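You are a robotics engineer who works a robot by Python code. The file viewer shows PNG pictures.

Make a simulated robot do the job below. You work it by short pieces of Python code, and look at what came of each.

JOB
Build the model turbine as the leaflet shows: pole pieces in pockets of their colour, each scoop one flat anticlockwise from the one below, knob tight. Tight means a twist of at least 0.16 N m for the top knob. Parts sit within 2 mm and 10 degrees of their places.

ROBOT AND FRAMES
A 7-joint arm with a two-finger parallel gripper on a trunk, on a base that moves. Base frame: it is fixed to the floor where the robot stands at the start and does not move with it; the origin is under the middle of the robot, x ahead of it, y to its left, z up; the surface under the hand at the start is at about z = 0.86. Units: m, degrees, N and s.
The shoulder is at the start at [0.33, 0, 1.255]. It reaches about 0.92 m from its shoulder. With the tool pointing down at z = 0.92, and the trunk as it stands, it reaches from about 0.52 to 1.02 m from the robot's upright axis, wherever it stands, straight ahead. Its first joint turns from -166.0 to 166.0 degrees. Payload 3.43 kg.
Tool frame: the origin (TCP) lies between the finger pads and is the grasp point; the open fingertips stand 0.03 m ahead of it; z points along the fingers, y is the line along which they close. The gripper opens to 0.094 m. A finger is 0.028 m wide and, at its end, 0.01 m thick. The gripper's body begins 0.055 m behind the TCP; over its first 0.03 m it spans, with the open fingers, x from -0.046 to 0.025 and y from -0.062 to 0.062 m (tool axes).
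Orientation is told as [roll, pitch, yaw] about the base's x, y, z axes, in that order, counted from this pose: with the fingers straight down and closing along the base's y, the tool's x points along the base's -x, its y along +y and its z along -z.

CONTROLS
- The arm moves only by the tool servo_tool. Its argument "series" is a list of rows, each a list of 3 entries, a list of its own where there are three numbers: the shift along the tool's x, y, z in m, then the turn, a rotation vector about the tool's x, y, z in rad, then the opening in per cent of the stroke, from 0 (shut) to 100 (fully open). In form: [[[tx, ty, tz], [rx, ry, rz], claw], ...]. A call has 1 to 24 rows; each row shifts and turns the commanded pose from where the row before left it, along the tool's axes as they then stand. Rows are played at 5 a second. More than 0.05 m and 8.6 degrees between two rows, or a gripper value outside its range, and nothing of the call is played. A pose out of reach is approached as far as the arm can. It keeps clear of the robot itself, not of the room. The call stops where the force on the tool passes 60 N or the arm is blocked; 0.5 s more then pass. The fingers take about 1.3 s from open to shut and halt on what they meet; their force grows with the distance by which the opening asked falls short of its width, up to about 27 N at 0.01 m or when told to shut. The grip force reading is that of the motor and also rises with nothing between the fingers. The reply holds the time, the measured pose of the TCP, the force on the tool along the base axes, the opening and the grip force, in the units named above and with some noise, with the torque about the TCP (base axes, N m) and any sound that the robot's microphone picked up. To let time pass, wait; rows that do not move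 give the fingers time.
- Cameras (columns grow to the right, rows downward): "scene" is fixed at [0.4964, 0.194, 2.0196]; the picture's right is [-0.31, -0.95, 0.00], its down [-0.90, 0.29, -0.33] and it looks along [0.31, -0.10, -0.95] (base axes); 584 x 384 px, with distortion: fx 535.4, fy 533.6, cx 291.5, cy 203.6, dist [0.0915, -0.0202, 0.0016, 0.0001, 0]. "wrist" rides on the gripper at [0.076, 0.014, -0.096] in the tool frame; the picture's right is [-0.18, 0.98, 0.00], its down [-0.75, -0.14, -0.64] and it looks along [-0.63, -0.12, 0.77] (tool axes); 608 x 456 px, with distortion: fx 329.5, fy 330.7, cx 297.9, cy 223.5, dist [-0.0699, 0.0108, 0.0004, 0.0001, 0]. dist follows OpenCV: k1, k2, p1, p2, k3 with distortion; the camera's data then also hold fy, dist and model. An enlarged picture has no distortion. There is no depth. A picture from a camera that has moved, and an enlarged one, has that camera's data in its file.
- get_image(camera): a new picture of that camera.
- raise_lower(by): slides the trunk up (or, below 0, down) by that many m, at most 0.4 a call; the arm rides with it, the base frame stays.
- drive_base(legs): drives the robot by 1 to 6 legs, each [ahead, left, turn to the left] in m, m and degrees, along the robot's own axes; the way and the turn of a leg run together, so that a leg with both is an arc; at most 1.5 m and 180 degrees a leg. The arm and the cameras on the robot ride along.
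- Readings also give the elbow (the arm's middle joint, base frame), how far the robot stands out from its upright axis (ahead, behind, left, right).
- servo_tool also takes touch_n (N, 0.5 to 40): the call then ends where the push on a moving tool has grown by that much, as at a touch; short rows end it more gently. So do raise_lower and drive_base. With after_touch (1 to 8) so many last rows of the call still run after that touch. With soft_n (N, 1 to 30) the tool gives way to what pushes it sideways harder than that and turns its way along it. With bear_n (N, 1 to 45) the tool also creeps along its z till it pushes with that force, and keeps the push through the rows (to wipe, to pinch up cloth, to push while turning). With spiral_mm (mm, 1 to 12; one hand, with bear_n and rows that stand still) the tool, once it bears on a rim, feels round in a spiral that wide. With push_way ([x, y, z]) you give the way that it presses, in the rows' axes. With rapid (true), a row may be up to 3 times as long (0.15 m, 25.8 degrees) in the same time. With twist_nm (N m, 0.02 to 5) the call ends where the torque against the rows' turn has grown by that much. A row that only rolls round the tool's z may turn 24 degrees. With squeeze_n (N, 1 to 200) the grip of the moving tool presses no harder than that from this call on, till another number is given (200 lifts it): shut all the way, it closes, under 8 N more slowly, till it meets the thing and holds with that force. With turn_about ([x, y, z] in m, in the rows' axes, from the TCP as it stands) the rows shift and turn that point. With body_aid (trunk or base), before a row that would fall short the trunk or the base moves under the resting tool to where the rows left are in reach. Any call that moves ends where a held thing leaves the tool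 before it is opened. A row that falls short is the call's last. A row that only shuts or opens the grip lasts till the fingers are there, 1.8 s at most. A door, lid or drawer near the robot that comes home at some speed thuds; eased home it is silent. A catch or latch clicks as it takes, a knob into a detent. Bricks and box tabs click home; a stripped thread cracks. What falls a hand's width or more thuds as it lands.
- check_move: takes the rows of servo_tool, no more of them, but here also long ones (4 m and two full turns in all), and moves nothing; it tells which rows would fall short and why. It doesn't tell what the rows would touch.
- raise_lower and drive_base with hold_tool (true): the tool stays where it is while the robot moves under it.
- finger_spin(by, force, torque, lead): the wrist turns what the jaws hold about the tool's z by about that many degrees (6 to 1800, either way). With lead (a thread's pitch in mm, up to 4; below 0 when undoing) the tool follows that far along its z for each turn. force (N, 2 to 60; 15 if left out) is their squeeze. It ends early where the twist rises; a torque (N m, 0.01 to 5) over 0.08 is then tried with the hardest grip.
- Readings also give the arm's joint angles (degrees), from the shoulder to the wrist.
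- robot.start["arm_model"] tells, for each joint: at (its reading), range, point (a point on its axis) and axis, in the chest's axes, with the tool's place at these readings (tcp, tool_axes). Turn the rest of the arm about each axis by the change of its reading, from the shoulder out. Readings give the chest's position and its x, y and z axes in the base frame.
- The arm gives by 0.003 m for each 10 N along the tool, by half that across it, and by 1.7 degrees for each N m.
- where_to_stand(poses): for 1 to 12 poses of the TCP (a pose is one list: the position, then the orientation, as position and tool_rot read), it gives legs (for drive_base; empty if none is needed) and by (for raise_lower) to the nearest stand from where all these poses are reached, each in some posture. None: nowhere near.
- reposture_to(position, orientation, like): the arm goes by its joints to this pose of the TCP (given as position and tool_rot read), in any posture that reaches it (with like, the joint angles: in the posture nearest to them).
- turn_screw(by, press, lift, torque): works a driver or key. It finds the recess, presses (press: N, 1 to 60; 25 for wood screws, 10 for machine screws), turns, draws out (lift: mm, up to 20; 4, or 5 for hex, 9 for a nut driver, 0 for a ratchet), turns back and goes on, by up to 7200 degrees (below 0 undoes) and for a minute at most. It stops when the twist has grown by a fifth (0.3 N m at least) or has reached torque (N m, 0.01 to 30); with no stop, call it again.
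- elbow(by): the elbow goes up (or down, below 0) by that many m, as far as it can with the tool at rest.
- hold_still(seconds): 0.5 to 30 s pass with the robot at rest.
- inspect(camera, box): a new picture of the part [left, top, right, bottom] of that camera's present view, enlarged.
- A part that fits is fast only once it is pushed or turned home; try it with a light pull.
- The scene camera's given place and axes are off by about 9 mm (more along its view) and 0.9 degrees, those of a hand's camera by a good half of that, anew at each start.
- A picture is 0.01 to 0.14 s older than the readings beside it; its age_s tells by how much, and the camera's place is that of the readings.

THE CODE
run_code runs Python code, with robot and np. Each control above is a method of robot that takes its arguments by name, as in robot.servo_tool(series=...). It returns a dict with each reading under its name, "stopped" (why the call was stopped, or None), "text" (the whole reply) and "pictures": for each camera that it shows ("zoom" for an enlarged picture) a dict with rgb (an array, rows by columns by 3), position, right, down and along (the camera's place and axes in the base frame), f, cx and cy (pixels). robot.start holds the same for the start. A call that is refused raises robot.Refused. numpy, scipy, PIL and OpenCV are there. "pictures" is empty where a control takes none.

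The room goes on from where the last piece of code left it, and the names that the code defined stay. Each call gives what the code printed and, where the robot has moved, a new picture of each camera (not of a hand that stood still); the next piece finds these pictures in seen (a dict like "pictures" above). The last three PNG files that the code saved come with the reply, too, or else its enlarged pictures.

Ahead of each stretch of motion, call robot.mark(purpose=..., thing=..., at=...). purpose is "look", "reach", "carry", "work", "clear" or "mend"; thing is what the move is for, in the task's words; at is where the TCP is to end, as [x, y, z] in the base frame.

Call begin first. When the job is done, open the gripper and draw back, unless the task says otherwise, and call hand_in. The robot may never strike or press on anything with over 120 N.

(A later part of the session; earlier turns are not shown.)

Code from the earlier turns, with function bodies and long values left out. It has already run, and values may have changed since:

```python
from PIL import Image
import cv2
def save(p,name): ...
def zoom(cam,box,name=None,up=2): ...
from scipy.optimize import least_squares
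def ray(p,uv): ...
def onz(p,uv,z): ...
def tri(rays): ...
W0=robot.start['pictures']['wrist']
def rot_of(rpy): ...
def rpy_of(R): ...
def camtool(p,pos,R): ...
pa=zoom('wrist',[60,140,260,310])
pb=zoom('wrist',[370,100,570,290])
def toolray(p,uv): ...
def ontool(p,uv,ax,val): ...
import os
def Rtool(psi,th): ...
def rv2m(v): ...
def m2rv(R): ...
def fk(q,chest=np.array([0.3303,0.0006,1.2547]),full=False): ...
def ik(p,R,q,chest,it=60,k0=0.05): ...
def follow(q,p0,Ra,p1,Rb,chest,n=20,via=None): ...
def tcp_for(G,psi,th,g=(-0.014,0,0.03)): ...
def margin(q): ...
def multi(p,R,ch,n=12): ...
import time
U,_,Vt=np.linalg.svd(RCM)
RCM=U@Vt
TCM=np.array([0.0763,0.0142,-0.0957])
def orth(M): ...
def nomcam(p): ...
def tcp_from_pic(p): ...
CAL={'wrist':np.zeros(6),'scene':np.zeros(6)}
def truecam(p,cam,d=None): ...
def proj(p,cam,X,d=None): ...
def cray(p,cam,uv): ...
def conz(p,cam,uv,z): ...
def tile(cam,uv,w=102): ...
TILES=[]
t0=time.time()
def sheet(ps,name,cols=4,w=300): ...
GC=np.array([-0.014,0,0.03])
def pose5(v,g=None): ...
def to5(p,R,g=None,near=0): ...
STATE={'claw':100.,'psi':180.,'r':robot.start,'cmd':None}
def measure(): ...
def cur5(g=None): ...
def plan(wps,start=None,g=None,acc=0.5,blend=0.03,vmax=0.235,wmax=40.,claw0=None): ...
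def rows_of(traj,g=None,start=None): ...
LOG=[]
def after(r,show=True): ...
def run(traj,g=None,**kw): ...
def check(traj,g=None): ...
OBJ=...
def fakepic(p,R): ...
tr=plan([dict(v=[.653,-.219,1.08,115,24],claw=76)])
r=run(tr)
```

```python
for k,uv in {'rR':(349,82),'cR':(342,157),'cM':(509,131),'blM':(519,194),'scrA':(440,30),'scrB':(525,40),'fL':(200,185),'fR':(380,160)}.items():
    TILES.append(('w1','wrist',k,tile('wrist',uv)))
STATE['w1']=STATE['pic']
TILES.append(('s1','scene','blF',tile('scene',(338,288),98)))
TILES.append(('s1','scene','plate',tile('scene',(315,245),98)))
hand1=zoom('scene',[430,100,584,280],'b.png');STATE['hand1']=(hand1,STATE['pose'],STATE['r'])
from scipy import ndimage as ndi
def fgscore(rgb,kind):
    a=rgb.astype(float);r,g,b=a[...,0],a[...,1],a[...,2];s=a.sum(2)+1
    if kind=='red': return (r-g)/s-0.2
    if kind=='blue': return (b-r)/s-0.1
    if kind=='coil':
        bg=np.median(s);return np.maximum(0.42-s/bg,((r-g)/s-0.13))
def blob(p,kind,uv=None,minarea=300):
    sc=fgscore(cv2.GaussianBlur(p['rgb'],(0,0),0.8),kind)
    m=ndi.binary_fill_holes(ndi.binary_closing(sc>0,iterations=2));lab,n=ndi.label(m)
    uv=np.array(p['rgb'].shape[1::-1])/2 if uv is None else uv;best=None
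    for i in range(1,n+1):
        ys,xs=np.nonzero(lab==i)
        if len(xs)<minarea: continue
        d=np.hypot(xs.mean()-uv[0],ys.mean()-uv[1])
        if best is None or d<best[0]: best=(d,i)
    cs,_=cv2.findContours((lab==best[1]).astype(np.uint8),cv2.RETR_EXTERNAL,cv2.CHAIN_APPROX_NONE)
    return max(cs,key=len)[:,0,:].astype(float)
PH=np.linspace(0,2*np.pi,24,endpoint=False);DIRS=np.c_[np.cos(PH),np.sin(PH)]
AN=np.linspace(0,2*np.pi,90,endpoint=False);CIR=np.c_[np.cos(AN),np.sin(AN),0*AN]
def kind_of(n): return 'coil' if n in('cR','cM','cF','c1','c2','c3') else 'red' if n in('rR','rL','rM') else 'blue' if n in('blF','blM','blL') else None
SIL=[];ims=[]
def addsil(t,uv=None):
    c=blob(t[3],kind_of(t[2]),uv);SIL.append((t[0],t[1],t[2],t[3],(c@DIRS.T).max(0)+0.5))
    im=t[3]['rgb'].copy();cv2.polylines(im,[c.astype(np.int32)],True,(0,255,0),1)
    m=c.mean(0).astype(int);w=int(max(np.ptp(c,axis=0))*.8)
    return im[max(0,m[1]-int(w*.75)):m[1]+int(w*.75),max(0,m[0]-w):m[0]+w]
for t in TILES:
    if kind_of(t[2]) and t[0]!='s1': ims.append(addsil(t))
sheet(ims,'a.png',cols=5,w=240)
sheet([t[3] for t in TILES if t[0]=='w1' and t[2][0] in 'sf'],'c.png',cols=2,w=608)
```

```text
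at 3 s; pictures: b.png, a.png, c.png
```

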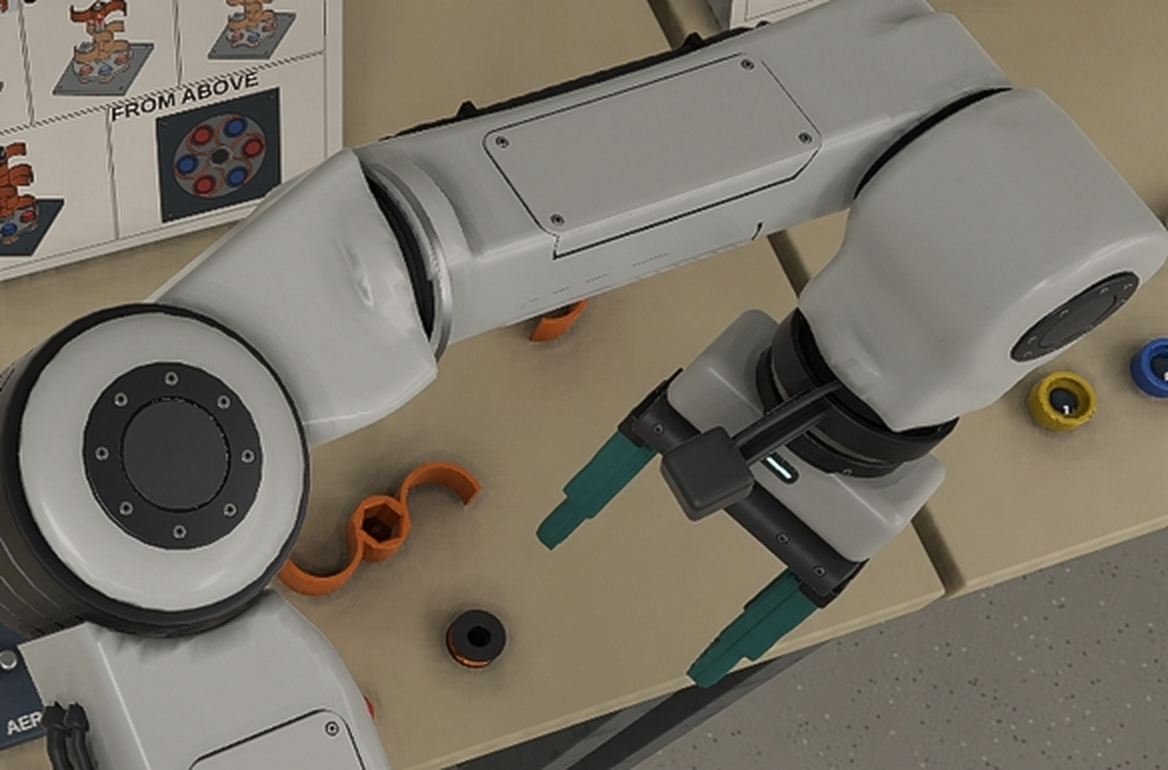

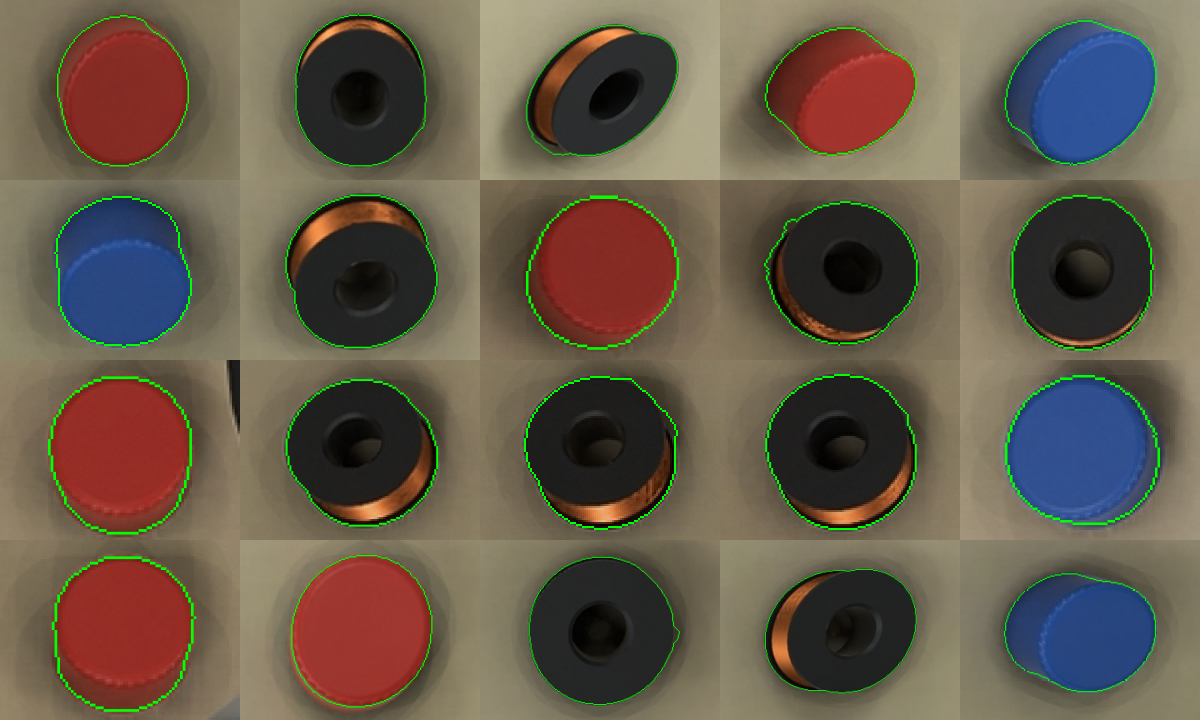

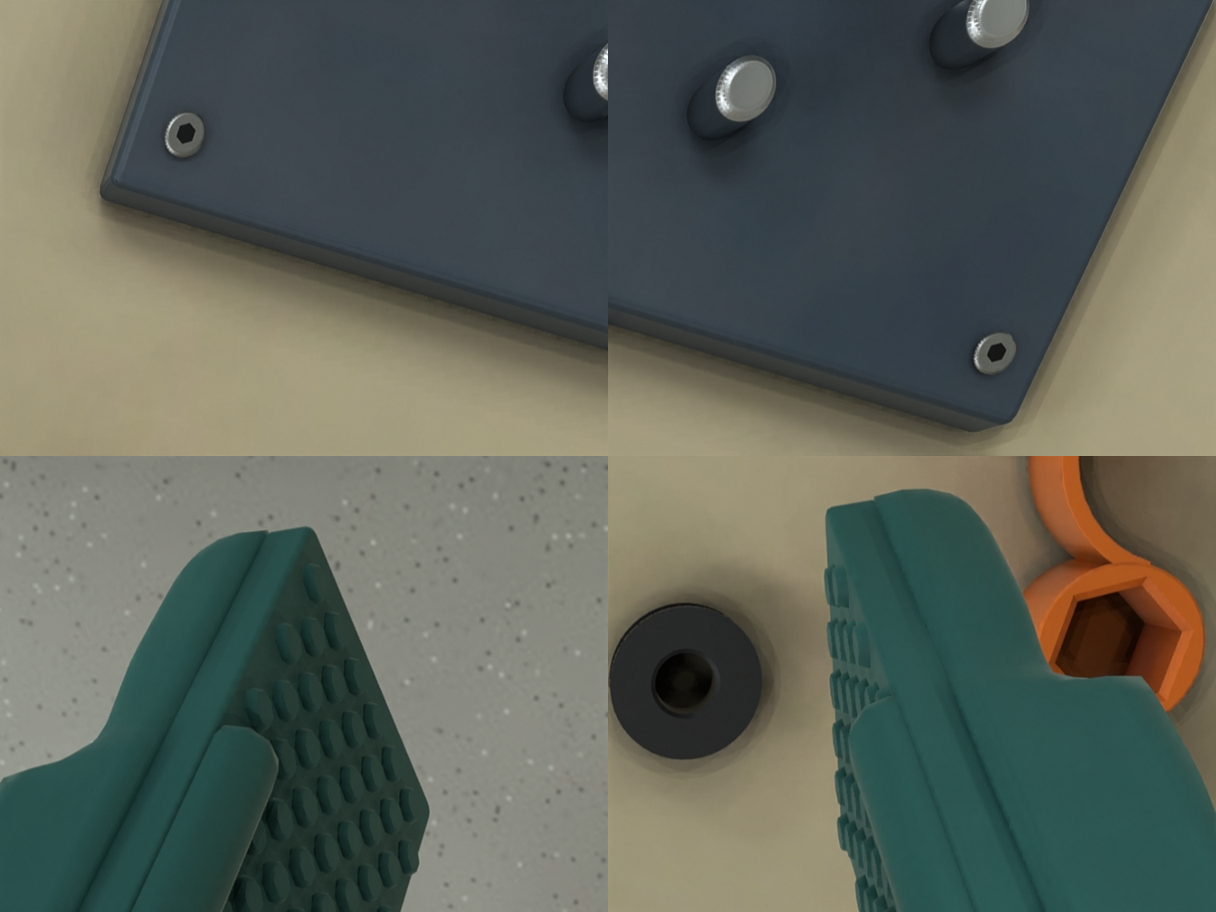

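```python
def T(view,name): return [t[3] for t in TILES if t[0]==view and t[2]==name][0]
def darkcent(p,uv,rad):
    a=p['rgb'].astype(float).sum(2);ys,xs=np.mgrid[:a.shape[0],:a.shape[1]];uv=np.array(uv,float)
    for i in range(4):
        m=np.hypot(xs-uv[0],ys-uv[1])<rad;v=a[m];th=(np.percentile(v,5)+np.percentile(v,90))/2
        lab,n=ndi.label((a<th)&m);l=lab[int(round(uv[1])),int(round(uv[0]))]
        if l==0: break
        uv=np.array([xs[lab==l].mean(),ys[lab==l].mean()])
    return uv
PTS=[]  # view,cam,name,pic,uv
for view,tn,name,uv,rad in [('w0','plate','sNR',(49,49),11),('w0','plate','sFL',(491,424),9),('w0','bF','sNL',(68*608/300,58*608/300),11),('w1','scrA','sNR',(185,134),16),('w1','scrB','sFR',(388,353),15)]:
    p=T(view,tn);c=darkcent(p,uv,rad);print(name,c);PTS.append((view,'wrist',name,p,c))
PAR={'zt':.86,'rc':.014,'hc':.012,'rp':.0105,'hp':.012,'px':.781,'py':-.002,'pyaw':0.,'scr':.065,'zs':.869}
for k,v in {**OBJ,'c1':[1.10,.406],'c2':[1.106,.279],'c3':[.99,.258],'blL':[.69,.393],'rM':[.893,0]}.items():
    if kind_of(k): PAR[k+'x'],PAR[k+'y']=v
for c in('wrist','scene'):
    for i in range(6): PAR[c+str(i)]=0.
def dcam(P,c): return np.array([P[c+str(i)] for i in range(6)])
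def platept(P,name):
    s={'sNR':(-1,-1),'sNL':(-1,1),'sFL':(1,1),'sFR':(1,-1)}[name];a=P['pyaw']
    v=np.array(s)*P['scr'];return np.array([P['px']+v[0]*np.cos(a)-v[1]*np.sin(a),P['py']+v[0]*np.sin(a)+v[1]*np.cos(a),P['zs']])
def res0(P):
    out=[]
    for view,cam,n,p,h in SIL:
        r,hh=(P['rc'],P['hc']) if kind_of(n)=='coil' else (P['rp'],P['hp'])
        c=np.array([P[n+'x'],P[n+'y'],P['zt']]);X=np.vstack([c+r*CIR+[0,0,.0003],c+r*CIR+[0,0,hh-.0003]])
        out.append(((proj(p,cam,X,dcam(P,cam))@DIRS.T).max(0)-h)/2)
    for view,cam,n,p,uv in PTS: out.append((proj(p,cam,platept(P,n),dcam(P,cam))[0]-uv)*1.5)
    out.append(dcam(P,'wrist')/np.r_[[.005]*3,[.009]*3]);out.append(dcam(P,'scene')/np.r_[[.012]*3,[.016]*3])
    return np.concatenate(out)
def solve(resf,P,keys=None,loss='soft_l1'):
    keys=list(P) if keys is None else keys
    f=lambda x:resf({**P,**dict(zip(keys,x))})
    s=least_squares(f,np.array([P[k] for k in keys]),x_scale=1e-3,loss=loss,f_scale=1.0,diff_step=None)
    P.update(zip(keys,s.x));cov=np.linalg.pinv(s.jac.T@s.jac)
    return s,dict(zip(keys,np.sqrt(np.diag(cov))))
s,sd=solve(res0,PAR);s,sd=solve(res0,PAR,loss='cauchy')
print(np.sqrt(np.mean(s.fun**2)),np.median(np.abs(s.fun)))
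print({k:(round(PAR[k],4),round(sd[k],4)) for k in PAR})
print(s.fun[-22:-12])
```

```text
sNR [49.4538 49.3109]
sFL [491.2179 423.9231]
sNL [138.9397 117.9138]
sNR [185.5576 132.2974]
sFR [388.1627 350.4484]
0.4042739991890912 0.15190953489290848
{'zt': (np.float64(0.8591), np.float64(0.0057)), 'rc': (np.float64(0.0141), np.float64(0.0001)), 'hc': (np.float64(0.0116), np.float64(0.0004)), 'rp': (np.float64(0.0098), np.float64(0.0001)), 'hp': (np.float64(0.0125), np.float64(0.0004)), 'px': (np.float64(0.7843), np.float64(0.002)), 'py': (np.float64(0.0015), np.float64(0.0021)), 'pyaw': (np.float64(-0.001), np.float64(0.0069)), 'scr': (np.float64(0.0648), np.float64(0.0003)), 'zs': (np.float64(0.8714), np.float64(0.0056)), 'cRx': (np.float64(0.6877), np.float64(0.0013)), 'cRy': (np.float64(-0.2125), np.float64(0.0018)), 'cMx': (np.float64(0.8485), np.float64(0.0018)), 'cMy': (np.float64(-0.1359), np.float64(0.002)), 'cFx': (np.float64(0.7014), np.float64(0.0024)), 'cFy': (np.float64(0.125), np.float64(0.0025)), 'rRx': (np.float64(0.6708), np.float64(0.0012)), 'rRy': (np.float64(-0.1369), np.float64(0.002)), 'rLx': (np.float64(0.8198), np.float64(0.0028)), 'rLy': (np.float64(0.1143), np.float64(0.0024)), 'blFx': (np.float64(0.6746), np.float64(0.0018)), 'blFy': (np.float64(0.024), np.float64(0.0023)), 'blMx': (np.float64(0.8877), np.float64(0.0019)), 'blMy': (np.float64(-0.1939), np.float64(0.0021)), 'c1x': (np.float64(1.1195), np.float64(0.0061)), 'c1y': (np.float64(0.3958), np.float64(0.0036)), 'c2x': (np.float64(1.1227), np.float64(0.0053)), 'c2y': (np.float64(0.2678), np.float64(0.0033)), 'c3x': (np.float64(1.0047), np.float64(0.0045)), 'c3y': (np.float64(0.2473), np.float64(0.0029)), 'blLx': (np.float64(0.704), np.float64(0.004)), 'blLy': (np.float64(0.3833), np.float64(0.0037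)), 'rMx': (np.float64(0.9078), np.float64(0.0026)), 'rMy': (np.float64(-0.0106), np.float64(0.0023)), 'wrist0': (np.float64(0.006), np.float64(0.0023)), 'wrist1': (np.float64(0.0022), np.float64(0.0031)), 'wrist2': (np.float64(-0.0008), np.float64(0.0046)), 'wrist3': (np.float64(-0.0036), np.float64(0.0028)), 'wrist4': (np.float64(-0.0013), np.float64(0.004)), 'wrist5': (np.float64(-0.0049), np.float64(0.0054)), 'scene0': (np.float64(0.0015), np.float64(0.0072)), 'scene1': (np.float64(-0.0039), np.float64(0.0096)), 'scene2': (np.float64(0.009), np.float64(0.0063)), 'scene3': (np.float64(0.0099), np.float64(0.0081)), 'scene4': (np.float64(0.0029), np.float64(0.0059)), 'scene5': (np.float64(0.004), np.float64(0.0064))}
[ 0.0615 -0.6157 -0.0146  0.5954 -0.238   0.0275 -0.0125  0.2169  0.0678 -0.3466]
at 3 s; pictures: none, as the robot has not moved
```

```python
tr=plan([dict(v=[.682,-.218,.915,45,50],claw=50)])
r=run(tr)
```

```text
t 6.8 stop None G [ 0.6805 -0.2174  0.9156 44.767  50.1316] F [0.4, -0.1, 0.3] T [-0.01, -0.01, 0.02] w 0.0469 ff 0.1 q [15.4, 100.9, 128.8, 103.0, -76.6, -97.8, 16.8] chest [0.3305, -0.0003, 1.2522]
   >> ["joints allow a turn about the tool's z of: [150.0, -190.0]"]
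   err mm/deg [-1.5   0.56  0.56 -0.23  0.13] rows 12
at 7 s; pictures: scene, wrist
```

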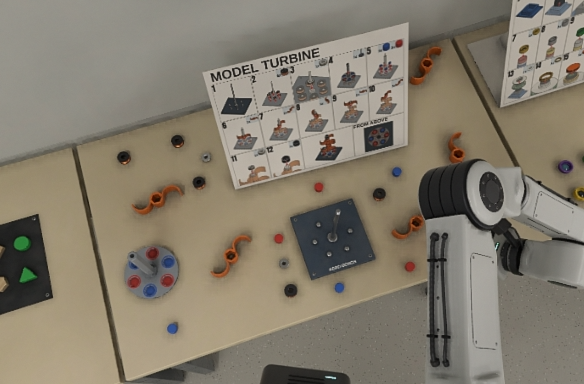

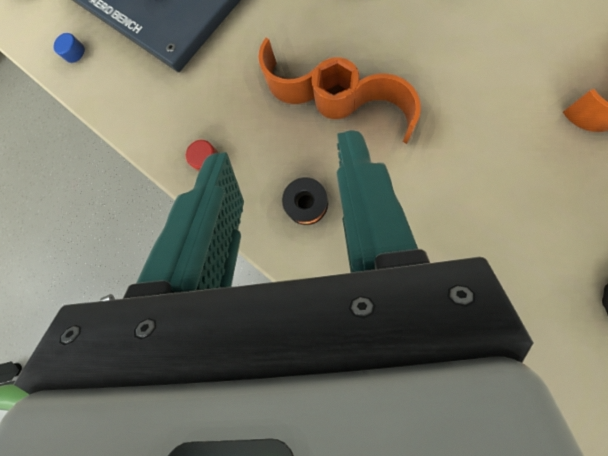

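```python
for k,uv in {'cR':(305,200),'blF':(69,47),'scr':(170,47),'fL':(222,185),'fR':(352,160),'sR':(335,88)}.items():
    TILES.append(('w2','wrist',k,tile('wrist',uv)))
TILES.append(('w2','wrist','sRall',tile('wrist',(340,90),190)))
for k,uv in {'plate':(332,238),'blF':(339,288),'cM':(379,194),'blM':(396,172)}.items():
    TILES.append(('s2','scene',k,tile('scene',uv,98 if k!='plate' else 125)))
ims=[addsil(t) for t in TILES if t[0] in('w2','s2') and kind_of(t[2])]
sheet(ims,'a.png',cols=5,w=240)
sheet([T('w2',k) for k in('fL','fR','scr','sRall')],'b.png',cols=2,w=608)
Image.fromarray(T('s2','plate')['rgb']).resize((1168,770),Image.LANCZOS).save('c.png')
```

```text
at 7 s; pictures: a.png, b.png, c.png
```

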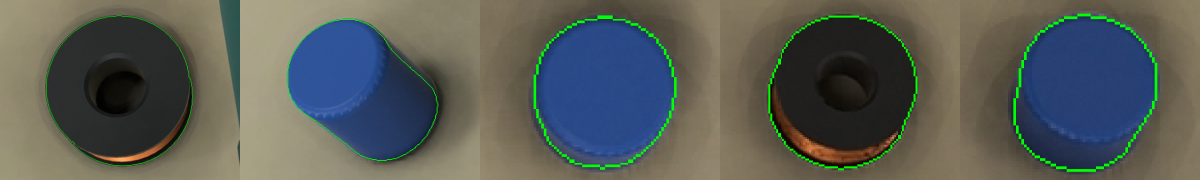

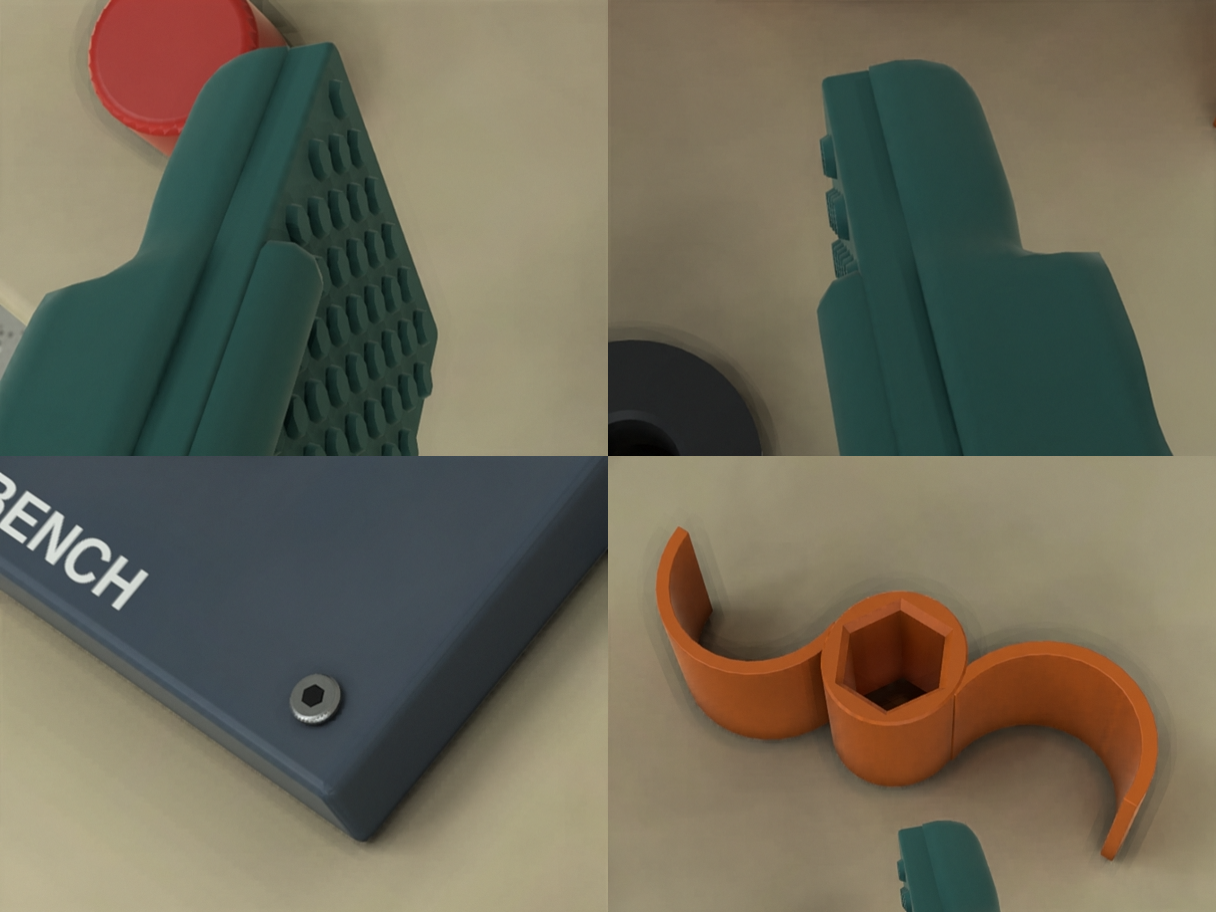

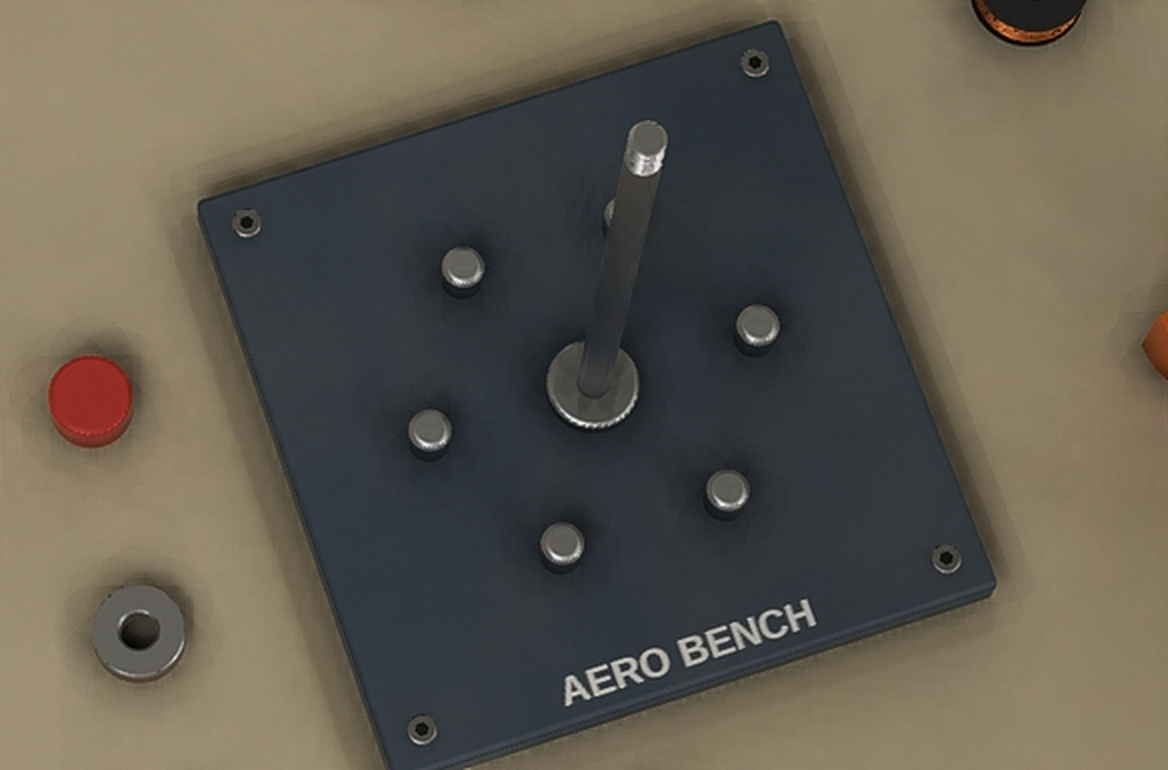

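```python
p=T('w2','scr');PTS.append(('w2','wrist','sNR',p,darkcent(p,(313,239),20)))
p=T('s2','plate')
for n,uv in {'sFL':(247,222),'sFR':(755,63),'sNR':(946,558),'sNL':(422,730)}.items():
    c=darkcent(p,((uv[0]-.5)/2,(uv[1]-.5)/2),5.5);PTS.append(('s2','scene',n,p,c))
for n,uv in {'p30':(463,266.5),'p90':(429.5,429.5),'p150':(562,543.5),'p-150':(727.5,490.5),'p-90':(758,325.5),'top':(648,137)}.items():
    PTS.append(('s2','scene',n,p,(np.array(uv)-.5)/2))
p=T('w0','plate')
for n,uv in {'p-150':(233,147),'p150':(400,117.5),'p90':(460,236.5),'p-90':(138,289),'p-30':(204.5,395)}.items(): PTS.append(('w0','wrist',n,p,np.array(uv,float)))
PTS.append(('w1','wrist','p-90',T('w1','scrB'),np.array([141.,88.5])))
FING=[(pa,0.0938,1,-1,(356.,60.)),(pa,0.0938,-1,-1,(416.,185.)),(pb,0.0938,1,1,(114.,68.)),
 (T('w1','fL'),0.0714,1,-1,(313,70)),(T('w1','fL'),0.0714,-1,-1,(431,356)),(T('w1','fR'),0.0714,1,1,(218,52)),
 (T('w2','fL'),0.047,1,-1,(334,41)),(T('w2','fL'),0.047,-1,-1,(439,335)),(T('w2','fR'),0.047,1,1,(213,78))]
PAR.update(rpeg=.04,zpeg=.882,ztop=1.05,fdy=0.,fw=.014,fz=.03)
_pp=platept
def platept(P,n):
    if n=='top': return np.array([P['px'],P['py'],P['ztop']])
    if n[0]=='p':
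        a=np.radians(float(n[1:]))+P['pyaw'];return np.array([P['px']+P['rpeg']*np.cos(a),P['py']+P['rpeg']*np.sin(a),P['zpeg']])
    return _pp(P,n)
def resf(P):
    out=[]
    for p,w,sx,sy,uv in FING:
        if '_t' not in p: p['_t']=tcp_from_pic(p)
        o,R=p['_t'];X=o+R@np.array([sx*P['fw'],sy*(w/2+P['fdy']),P['fz']])
        out.append((proj(p,'wrist',X,dcam(P,'wrist'))[0]-uv)/4)
    out.append([(P['fw']-.0137)/.0005,(P['fz']-.03)/.001])
    return np.concatenate(out)
res1=lambda P:np.r_[res0(P),resf(P)]
s,sd=solve(res1,PAR);s,sd=solve(res1,PAR,loss='cauchy')
def showP(keys=None): print('; '.join('%s %.4f±%.4f'%(k,PAR[k],sd.get(k,0)) for k in (keys or PAR)))
showP();print(resf(PAR)*4)
for view,cam,n,p,uv in PTS: print(view,n,(proj(p,cam,platept(PAR,n),dcam(PAR,cam))[0]-uv).round(1),end='; ')
def setcal():
    for c in CAL: CAL[c]=dcam(PAR,c)
setcal()
im=T('w0','top')['rgb'].copy();print(proj(T('w0','top'),'wrist',platept(PAR,'top')))
Image.fromarray(im[200:330,250:400]).resize((900,780),Image.LANCZOS).save('a.png')
```

```text
zt 0.8607±0.0007; rc 0.0140±0.0001; hc 0.0119±0.0003; rp 0.0097±0.0001; hp 0.0125±0.0002; px 0.7834±0.0002; py 0.0017±0.0005; pyaw 0.0035±0.0019; scr 0.0648±0.0001; zs 0.8738±0.0006; cRx 0.6877±0.0002; cRy -0.2124±0.0001; cMx 0.8486±0.0004; cMy -0.1352±0.0005; cFx 0.7001±0.0004; cFy 0.1252±0.0005; rRx 0.6706±0.0002; rRy -0.1369±0.0002; rLx 0.8190±0.0003; rLy 0.1153±0.0007; blFx 0.6737±0.0002; blFy 0.0239±0.0004; blMx 0.8884±0.0006; blMy -0.1932±0.0004; c1x 1.1202±0.0009; c1y 0.4003±0.0017; c2x 1.1237±0.0008; c2y 0.2714±0.0015; c3x 1.0047±0.0006; c3y 0.2499±0.0012; blLx 0.7015±0.0008; blLy 0.3848±0.0010; rMx 0.9079±0.0005; rMy -0.0096±0.0007; wrist0 0.0049±0.0002; wrist1 0.0012±0.0004; wrist2 -0.0029±0.0007; wrist3 -0.0081±0.0015; wrist4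 0.0022±0.0011; wrist5 -0.0072±0.0013; scene0 0.0150±0.0019; scene1 -0.0018±0.0036; scene2 0.0030±0.0018; scene3 0.0116±0.0030; scene4 -0.0090±0.0017; scene5 0.0016±0.0017; rpeg 0.0409±0.0001; zpeg 0.8826±0.0007; ztop 1.0564±0.0020; fdy 0.0007±0.0003; fw 0.0139±0.0002; fz 0.0309±0.0006
[ 1.207  -0.3812  0.477   0.0343 -1.4235  1.9632 -3.3334 -1.9253 -1.7116 -0.3481 -0.4897  1.9028 -0.3119 -1.0799 -0.6525  0.3595 -1.2692  1.522   1.4376
  3.7349]
w0 sNR [0.  0.2]; w0 sFL [-0.3 -0.1]; w0 sNL [0.4 0.2]; w1 sNR [-0.1  0. ]; w1 sFR [ 0.1 -0.1]; w2 sNR [0.1 0. ]; s2 sFL [-0.  -0.2]; s2 sFR [-0.1  0.2]; s2 sNR [0.2 0.1]; s2 sNL [-0.1 -0.2]; s2 p30 [-0.2  0. ]; s2 p90 [-0.   0.1]; s2 p150 [ 0.1 -0.2]; s2 p-150 [ 0.2 -0.4]; s2 p-90 [-0.1 -0.3]; s2 top [0.2 0. ]; w0 p-150 [-0.8 -1.1]; w0 p150 [ 0.7 -0.6]; w0 p90 [-0.5  0.1]; w0 p-90 [0.5 0.2]; w0 p-30 [-0.2  0.1]; w1 p-90 [-4.1 -0.4]; [[316.0212 277.773 ]]
at 7 s; pictures: a.png
```

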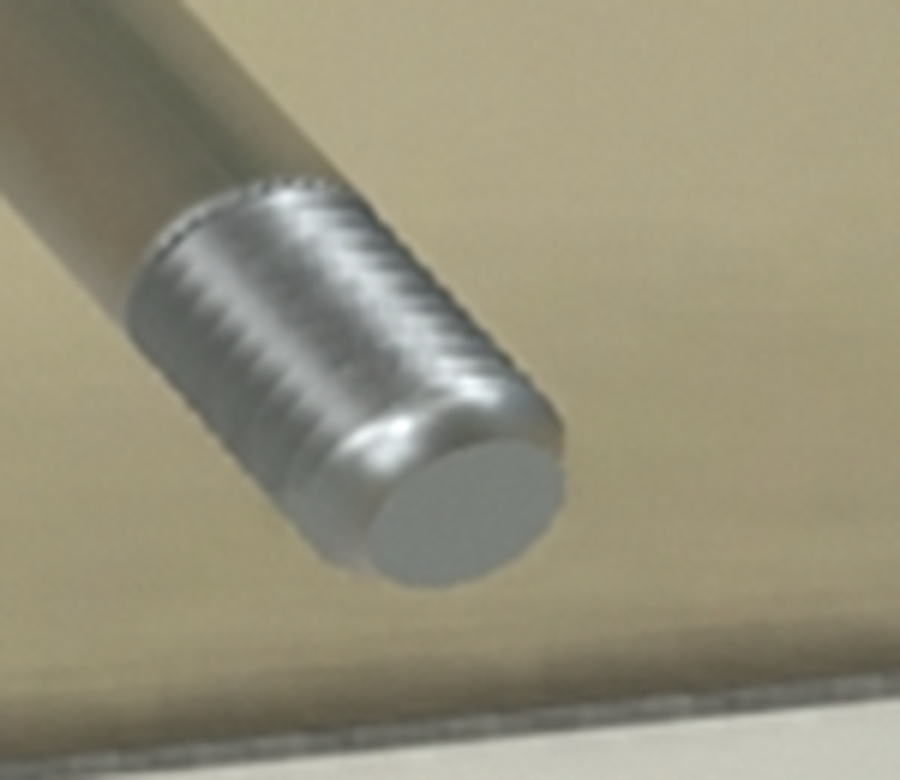

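```python
PTS.append(('w0','wrist','top',T('w0','top'),np.array([327.4,285.1])))
PTS[:]=[x for x in PTS if not(x[0]=='w1' and x[2]=='p-90')]
s,sd=solve(res1,PAR,loss='cauchy');setcal();showP(['zt','px','py','pyaw','ztop','zs','zpeg','cRx','cRy','fz','fdy']+['wrist%d'%i for i in range(6)])
GC=np.array([-0.014,0,0.0305])
tr=plan([dict(v=[PAR['cRx'],PAR['cRy'],.885,45,50],claw=46),dict(v=[PAR['cRx'],PAR['cRy'],PAR['zt']+.0025,45,50],speed=.05)])
print(tr)
r=run(tr)
p=tile('wrist',(290,185),200);save(p,'a.png')
```

```text
zt 0.8608±0.0007; px 0.7834±0.0002; py 0.0016±0.0005; pyaw 0.0030±0.0019; ztop 1.0590±0.0005; zs 0.8738±0.0006; zpeg 0.8827±0.0007; cRx 0.6876±0.0002; cRy -0.2124±0.0001; fz 0.0308±0.0006; fdy 0.0007±0.0003; wrist0 0.0049±0.0002; wrist1 0.0014±0.0004; wrist2 -0.0027±0.0007; wrist3 -0.0076±0.0015; wrist4 0.0019±0.0011; wrist5 -0.0069±0.0013
[[ 0.683  -0.2156  0.9054 44.8426 50.0889 48.7031]
 [ 0.6864 -0.2133  0.8886 44.9586 50.0234 46.7114]
 [ 0.6874 -0.2126  0.8792 44.9942 50.0033 46.1004]
 [ 0.6876 -0.2124  0.8701 45.     50.     46.    ]
 [ 0.6876 -0.2124  0.8633 45.     50.     46.    ]]
t 8.8 stop None G [ 0.6904 -0.2102  0.8643 45.136  50.1576] F [-0.1, -0.1, 0.8] T [0.01, -0.03, 0.01] w 0.044 ff 0.1 q [16.1, 95.0, 132.3, 98.0, -72.4, -95.2, 16.3] chest [0.3304, 0.0, 1.2542]
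   >> ["joints allow a turn about the tool's z of: [160.0, -200.0]"]
   err mm/deg [2.79 2.2  0.99 0.14 0.16] rows 5
at 9 s; pictures: scene, wrist, a.png
```

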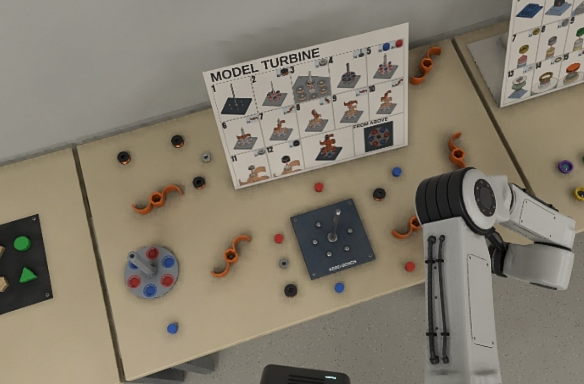

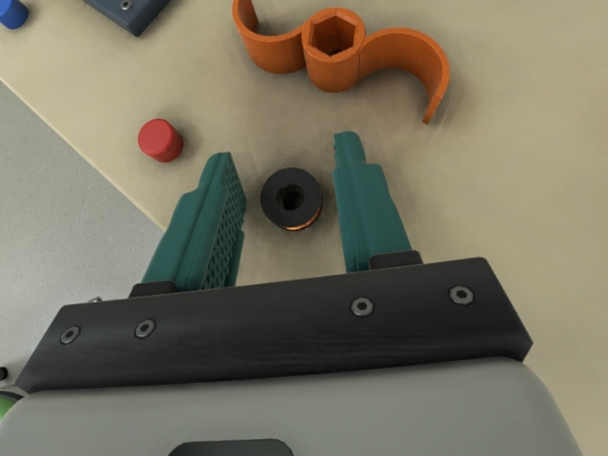

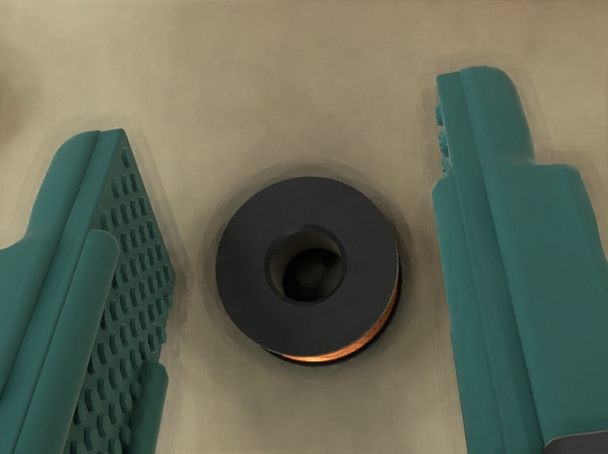

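```python
def H(p,R):
    M=np.eye(4);M[:3,:3]=R;M[:3,3]=p;return M
g_old=np.array([-.014,0,.03])
meas=[H(*tcp_from_pic(W0))]+[H(*l[2]) for l in LOG]
targ=[H(*pose5([.653,-.219,1.08,115,24],g_old)),H(*pose5([.682,-.218,.915,45,50],g_old)),H(*STATE['cmd'])]
c=meas[0]
for k in range(3):
    c=c@np.linalg.inv(meas[k])@targ[k]
    print('persist: meas-cmd',(meas[k+1][:3,3]-c[:3,3])*1000,np.degrees(m2rv(meas[k+1][:3,:3]@c[:3,:3].T)),' rebased',(meas[k+1][:3,3]-targ[k][:3,3])*1000,np.degrees(m2rv(meas[k+1][:3,:3]@targ[k][:3,:3].T)))
for l in LOG:
    r=l[1];q=np.radians(r['joint angles']);pf,Rf=fk(q,np.array(r['chest position']))
    print('read-cam',(np.array(r['position'])-l[2][0])*1000,np.degrees(m2rv(rot_of(r['tool_rot'])@l[2][1].T)),'fk-cam',(pf-l[2][0])*1000,r['robot x, y, heading'],r['chest axes'])
for i in range(2): print(measure()[0],STATE['pic']['age_s'])
print(tcp_from_pic(seen['wrist'])[0])
```

```text
persist: meas-cmd [ 1.021  -0.7706  1.0663] [-0.2139  0.1163  0.1259]  rebased [ 1.021  -0.7706  1.0663] [-0.2139  0.1163  0.1259]
persist: meas-cmd [-0.8328 -0.8691  1.5844] [-0.0058  0.138  -0.107 ]  rebased [-1.5288  0.4922  0.5245] [ 0.2078  0.0214 -0.2331]
persist: meas-cmd [1.8649 1.1785 2.5196] [0.2095 0.1312 0.0291]  rebased [2.8138 2.0658 0.9524] [ 0.2155 -0.007   0.1358]
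read-cam [ 1.2273 -0.0619 -0.5669] [ 0.1233 -0.1587 -0.1257] fk-cam [-0.0092  0.6778 -0.7389] [-0.0019, 0.0003, 0.1] [[1.0, 0.0, -0.0002], [0.0, 1.0, 0.0], [0.0002, 0.0, 1.0]]
read-cam [ 0.0158 -0.1052 -0.1327] [-0.0215 -0.118   0.0097] fk-cam [ 1.3008 -0.3082 -0.9311] [-0.0019, 0.0003, 0.1] [[1.0, 0.0, -0.0002], [0.0, 1.0, 0.0], [0.0002, 0.0, 1.0]]
read-cam [ 0.6329  0.0328 -1.5401] [-0.1189 -0.1798 -0.0129] fk-cam [ 0.5395 -0.1854 -0.6971] [-0.0019, 0.0003, 0.1] [[1.0, 0.0, -0.0002], [0.0, 1.0, 0.0001], [0.0002, -0.0001, 1.0]]
[ 0.6803 -0.2205  0.8945] 0.044
[ 0.6803 -0.2205  0.8945] 0.044
[ 0.6803 -0.2205  0.8945]
at 9 s; pictures: none, as the robot has not moved
```

```python
def chan(rgb,kind):
    a=rgb.astype(np.float32)
    if kind=='lum': return a.sum(2)/3
    if kind=='r': return a[...,0]
    if kind=='rg': return a[...,0]-a[...,1]
    if kind=='br': return a[...,2]-a[...,0]
    if kind=='rb': return a[...,0]-a[...,2]
    if kind=='b': return a[...,2]
def isfinger(rgb):
    a=cv2.GaussianBlur(rgb,(0,0),1.5).astype(float);return ndi.binary_dilation((a[...,1]>a[...,0]*1.3+4)&(a[...,2]>a[...,0]*1.2)&(a[...,1]>a[...,2]*0.9),iterations=4)
def edges(p,cam,X,N,ch,sign,srch,thr=2.0,mask=None,eps=1e-4):
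    """X points on the model edge, N outward 3D normals; returns idx, found uv, image normal"""
    img=cv2.GaussianBlur(chan(p['rgb'],ch),(0,0),1.0)
    uv=proj(p,cam,X);Tg=np.cross([0,0,1.],N)
    t=proj(p,cam,X+eps*Tg)-uv;n=np.c_[t[:,1],-t[:,0]];n/=np.linalg.norm(n,axis=1)[:,None]
    n*=np.sign(((proj(p,cam,X+eps*N)-uv)*n).sum(1))[:,None]
    s=np.arange(-srch,srch+.01,.5);xs=uv[:,None,0]+n[:,None,0]*s;ys=uv[:,None,1]+n[:,None,1]*s
    pr=ndi.map_coordinates(img,[ys,xs],order=1,mode='nearest');g=np.gradient(pr,.5,axis=1)
    g=np.abs(g) if sign==0 else g*sign
    g=ndi.gaussian_filter1d(g,1,axis=1)
    k=g.argmax(1);ok=(k>0)&(k<len(s)-1);k=np.clip(k,1,len(s)-2);i=np.arange(len(k))
    a,b,c=g[i,k-1],g[i,k],g[i,k+1];off=s[k]+.5*.5*(a-c)/(a-2*b+c-1e-9)
    f=uv+n*off[:,None];Hh,Ww=img.shape
    ok&=(b>thr)&(f[:,0]>2)&(f[:,0]<Ww-3)&(f[:,1]>2)&(f[:,1]<Hh-3)
    if mask is not None: ok&=~mask[np.clip(f[:,1].astype(int),0,Hh-1),np.clip(f[:,0].astype(int),0,Ww-1)]
    return np.nonzero(ok)[0],f[ok],n[ok]
def fitcirc(p,cam,c,r,ch='lum',sign=1,srch=(25,8,4),free='xy',angs=None,thr=2.,usemask=True,draw=None):
    c=np.array(c,float);E=CIR if angs is None else np.c_[np.cos(np.radians(angs)),np.sin(np.radians(angs)),np.zeros(len(angs))]
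    m=isfinger(p['rgb']) if usemask else None;x=np.r_[c,r];fi=['xyzr'.index(k) for k in free]
    for sr in srch:
        i,f,n=edges(p,cam,x[:3]+x[3]*E,E,ch,sign,sr,thr,m)
        def rs(v):
            y=x.copy();y[fi]=v;return ((proj(p,cam,y[:3]+y[3]*E[i])-f)*n).sum(1)
        o=least_squares(rs,x[fi],x_scale=1e-3,loss='soft_l1' if sr>8 else 'cauchy',f_scale=1.0 if sr>8 else .6);x[fi]=o.x
    if draw is not None:
        for q in proj(p,cam,x[:3]+x[3]*CIR): cv2.circle(draw,(int(round(q[0])),int(round(q[1]))),0,(255,255,0),-1)
        for q in f: cv2.circle(draw,(int(round(q[0])),int(round(q[1]))),1,(0,255,0),-1)
    good=np.abs(o.fun)<1.5
    return x,dict(n=int(good.sum()),rms=float(np.sqrt(np.mean(o.fun[good]**2))),E=E[i][good],f=f[good],nn=n[good])
for k,uv in {'cR':(292,199),'rR':(160,140),'scr':(126,20)}.items(): TILES.append(('w3','wrist',k,tile('wrist',uv)))
zc=PAR['zt']+PAR['hc']
for v in ('w0','w1','w2','w3'):
    x,i=fitcirc(T(v,'cR'),'wrist',[PAR['cRx'],PAR['cRy'],zc],.014,'r',free='xyr',srch=(15,6,3));print(v,x,i['n'],i['rms'])
p=T('w3','scr');u=proj(p,'wrist',platept(PAR,'sNR'))[0];print(u,darkcent(p,u,22))
print(cur5())
```

```text
w0 [ 0.6873 -0.2126  0.8727  0.014 ] 82 0.38768913851761905
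w1 [ 0.6873 -0.2124  0.8727  0.0142] 75 0.6587085375784479
w2 [ 0.6875 -0.2124  0.8727  0.0139] 75 0.4028719679381467
w3 [ 0.6883 -0.2121  0.8727  0.014 ] 73 0.34148121817174415
[297.8779  48.1135] [300.2573  36.8942]
[ 0.6904 -0.2102  0.8643 45.136  50.1576]
at 9 s; pictures: 100_zoom.png, 101_zoom.png, 102_zoom.png
```

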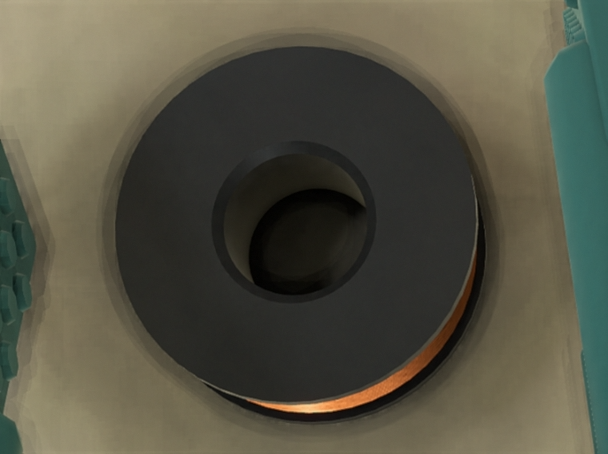

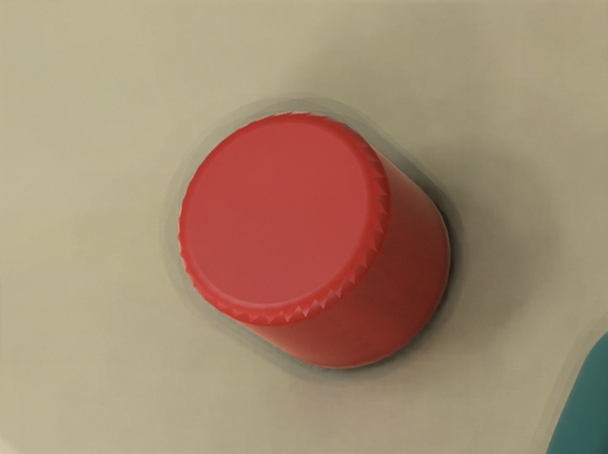

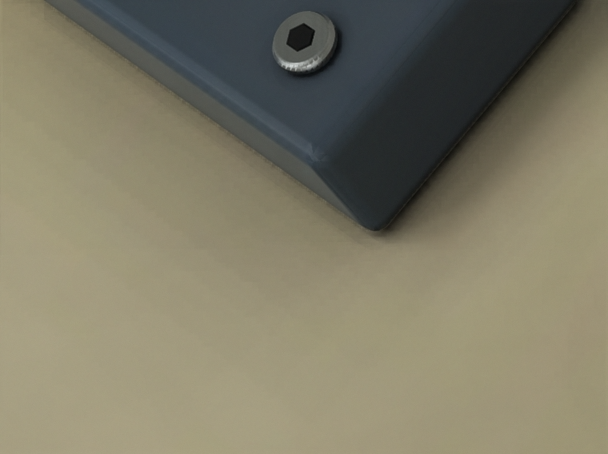

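```python
v=[.6883,-.2121,.8628,45,50]
tr=np.array([v+[42],v+[0]])
r=run(tr)
p=tile('wrist',(290,195),130);save(p,'a.png')
p=tile('wrist',(126,20));u=proj(p,'wrist',platept(PAR,'sNR'))[0];print(u,darkcent(p,u,22))
print((np.array(r['position'])-STATE['pose'][0])*1000)
```

```text
t 9.9 stop None G [ 0.6868 -0.2124  0.8622 44.7426 49.6532] F [0.3, -0.4, -0.2] T [-0.02, -0.02, 0.01] w 0.0266 ff 26.8 q [16.2, 94.9, 132.0, 98.6, -72.2, -95.1, 15.9] chest [0.3303, 0.0, 1.2542]
   >> ["joints allow a turn about the tool's z of: [160.0, -190.0]"]
   err mm/deg [-1.54 -0.33 -0.57 -0.26 -0.35] rows 2
[275.5042 -10.5332] [275.5042 -10.5332]
[ 0.2864 -0.5628  0.5567]
at 10 s; pictures: scene, wrist, a.png
```

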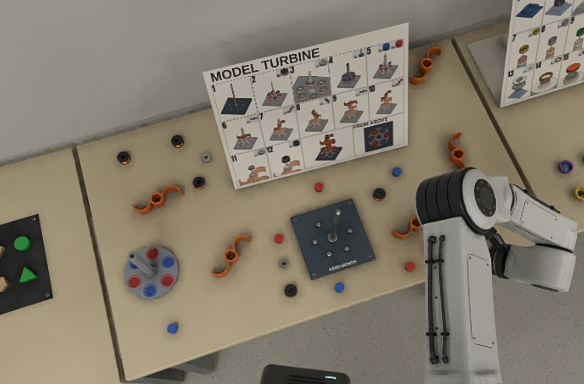

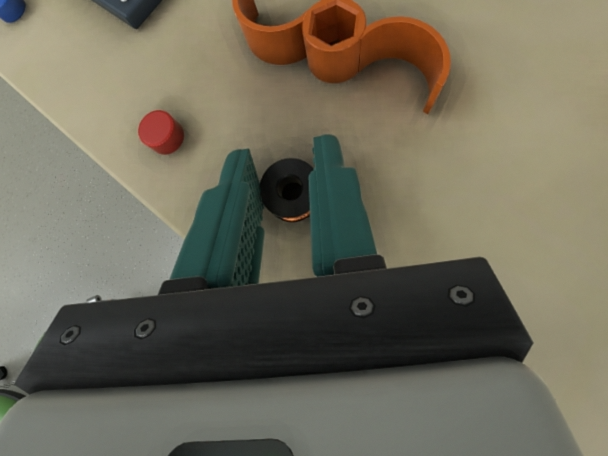

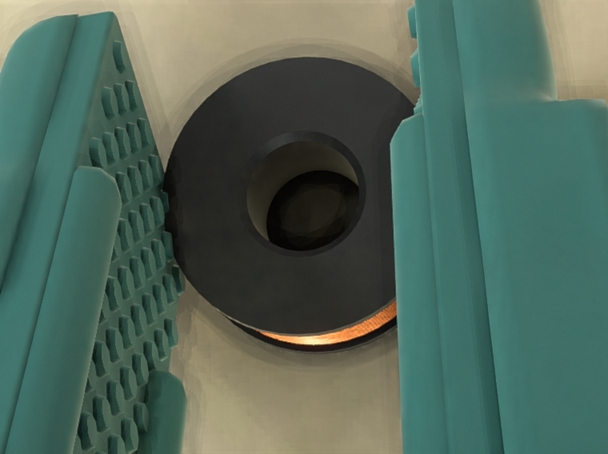

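```python
TILES.append(('w4','wrist','rR',tile('wrist',(161,133))));TILES.append(('w4','wrist','cR',tile('wrist',(290,190))))
TILES.append(('w4','wrist','blF',tile('wrist',(10,8))))
print(sorted(os.listdir('pics'))[-30:])
for v in ('w0','w1','w3','w4'):
    p=T(v,'rR');c=blob(p,'red');h=(c@DIRS.T).max(0)+.5
    def rs(x):
        cc=np.array([x[0],x[1],PAR['zt']]);X=np.vstack([cc+x[2]*CIR+[0,0,.0003],cc+x[2]*CIR+[0,0,PAR['hp']-.0003]])
        return (proj(p,'wrist',X)@DIRS.T).max(0)-h
    o=least_squares(rs,[PAR['rRx'],PAR['rRy'],.0097],x_scale=1e-3,loss='cauchy');print(v,o.x,np.abs(o.fun).mean())
x,i=fitcirc(T('w4','cR'),'wrist',[PAR['cRx'],PAR['cRy'],zc],.014,'r',free='xyr',srch=(25,6,3));print(x,i['n'],i['rms'])
for l in LOG: print(l[1]['position'],l[1]['tool_rot'],l[2][0],rpy_of(l[2][1]),fk(np.radians(l[1]['joint angles']),np.array(l[1]['chest position']))[0],rpy_of(fk(np.radians(l[1]['joint angles']))[1]))
```

```text
['097_scene.json', '097_scene.png', '097_wrist.json', '097_wrist.png', '098_wrist.json', '098_wrist.png', '099_wrist.json', '099_wrist.png', '100_zoom.json', '100_zoom.png', '101_zoom.json', '101_zoom.png', '102_zoom.json', '102_zoom.png', '104_wrist.json', '104_wrist.png', '105_zoom.json', '105_zoom.png', '106_zoom.json', '106_zoom.png', '107_scene.json', '107_scene.png', '107_wrist.json', '107_wrist.png', '108_zoom.json', '108_zoom.png', '109_zoom.json', '109_zoom.png', '110_zoom.json', '110_zoom.png']
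w0 [ 0.6705 -0.1372  0.0098] 0.4453634360302969
w1 [ 0.6706 -0.1368  0.0096] 0.7728441856071183
w3 [ 0.6713 -0.1363  0.0097] 0.5664757226479707
w4 [ 0.6717 -0.1375  0.0096] 0.5001654578977869
[ 0.6876 -0.2119  0.8727  0.014 ] 48 0.49325855571396104
[0.655, -0.2193, 1.1136] [0.0, 23.9, -65.0] [ 0.6538 -0.2192  1.1142] [ -0.2143  23.8554 -64.961 ] [ 0.6538 -0.2186  1.1134] [ -0.0582  23.9234 -64.8418]
[0.6706, -0.2275, 0.9454] [-0.1, 50.2, -135.3] [ 0.6706 -0.2274  0.9455] [  -0.2533   50.1312 -135.4274] [ 0.6719 -0.2277  0.9446] [  -0.0066   50.2213 -135.2316]
[0.6809, -0.2205, 0.893] [0.1, 50.2, -134.8] [ 0.6803 -0.2205  0.8945] [  -0.2298   50.1572 -135.0404] [ 0.6808 -0.2207  0.8938] [   0.0586   50.1925 -134.6522]
[0.6769, -0.2229, 0.8932] [0.3, 49.7, -134.9] [ 0.6766 -0.2223  0.8926] [   0.3036   49.6527 -135.026 ] [ 0.6766 -0.2227  0.8933] [   0.2832   49.6809 -134.9482]
at 10 s; pictures: 108_zoom.png, 109_zoom.png, 110_zoom.png
```

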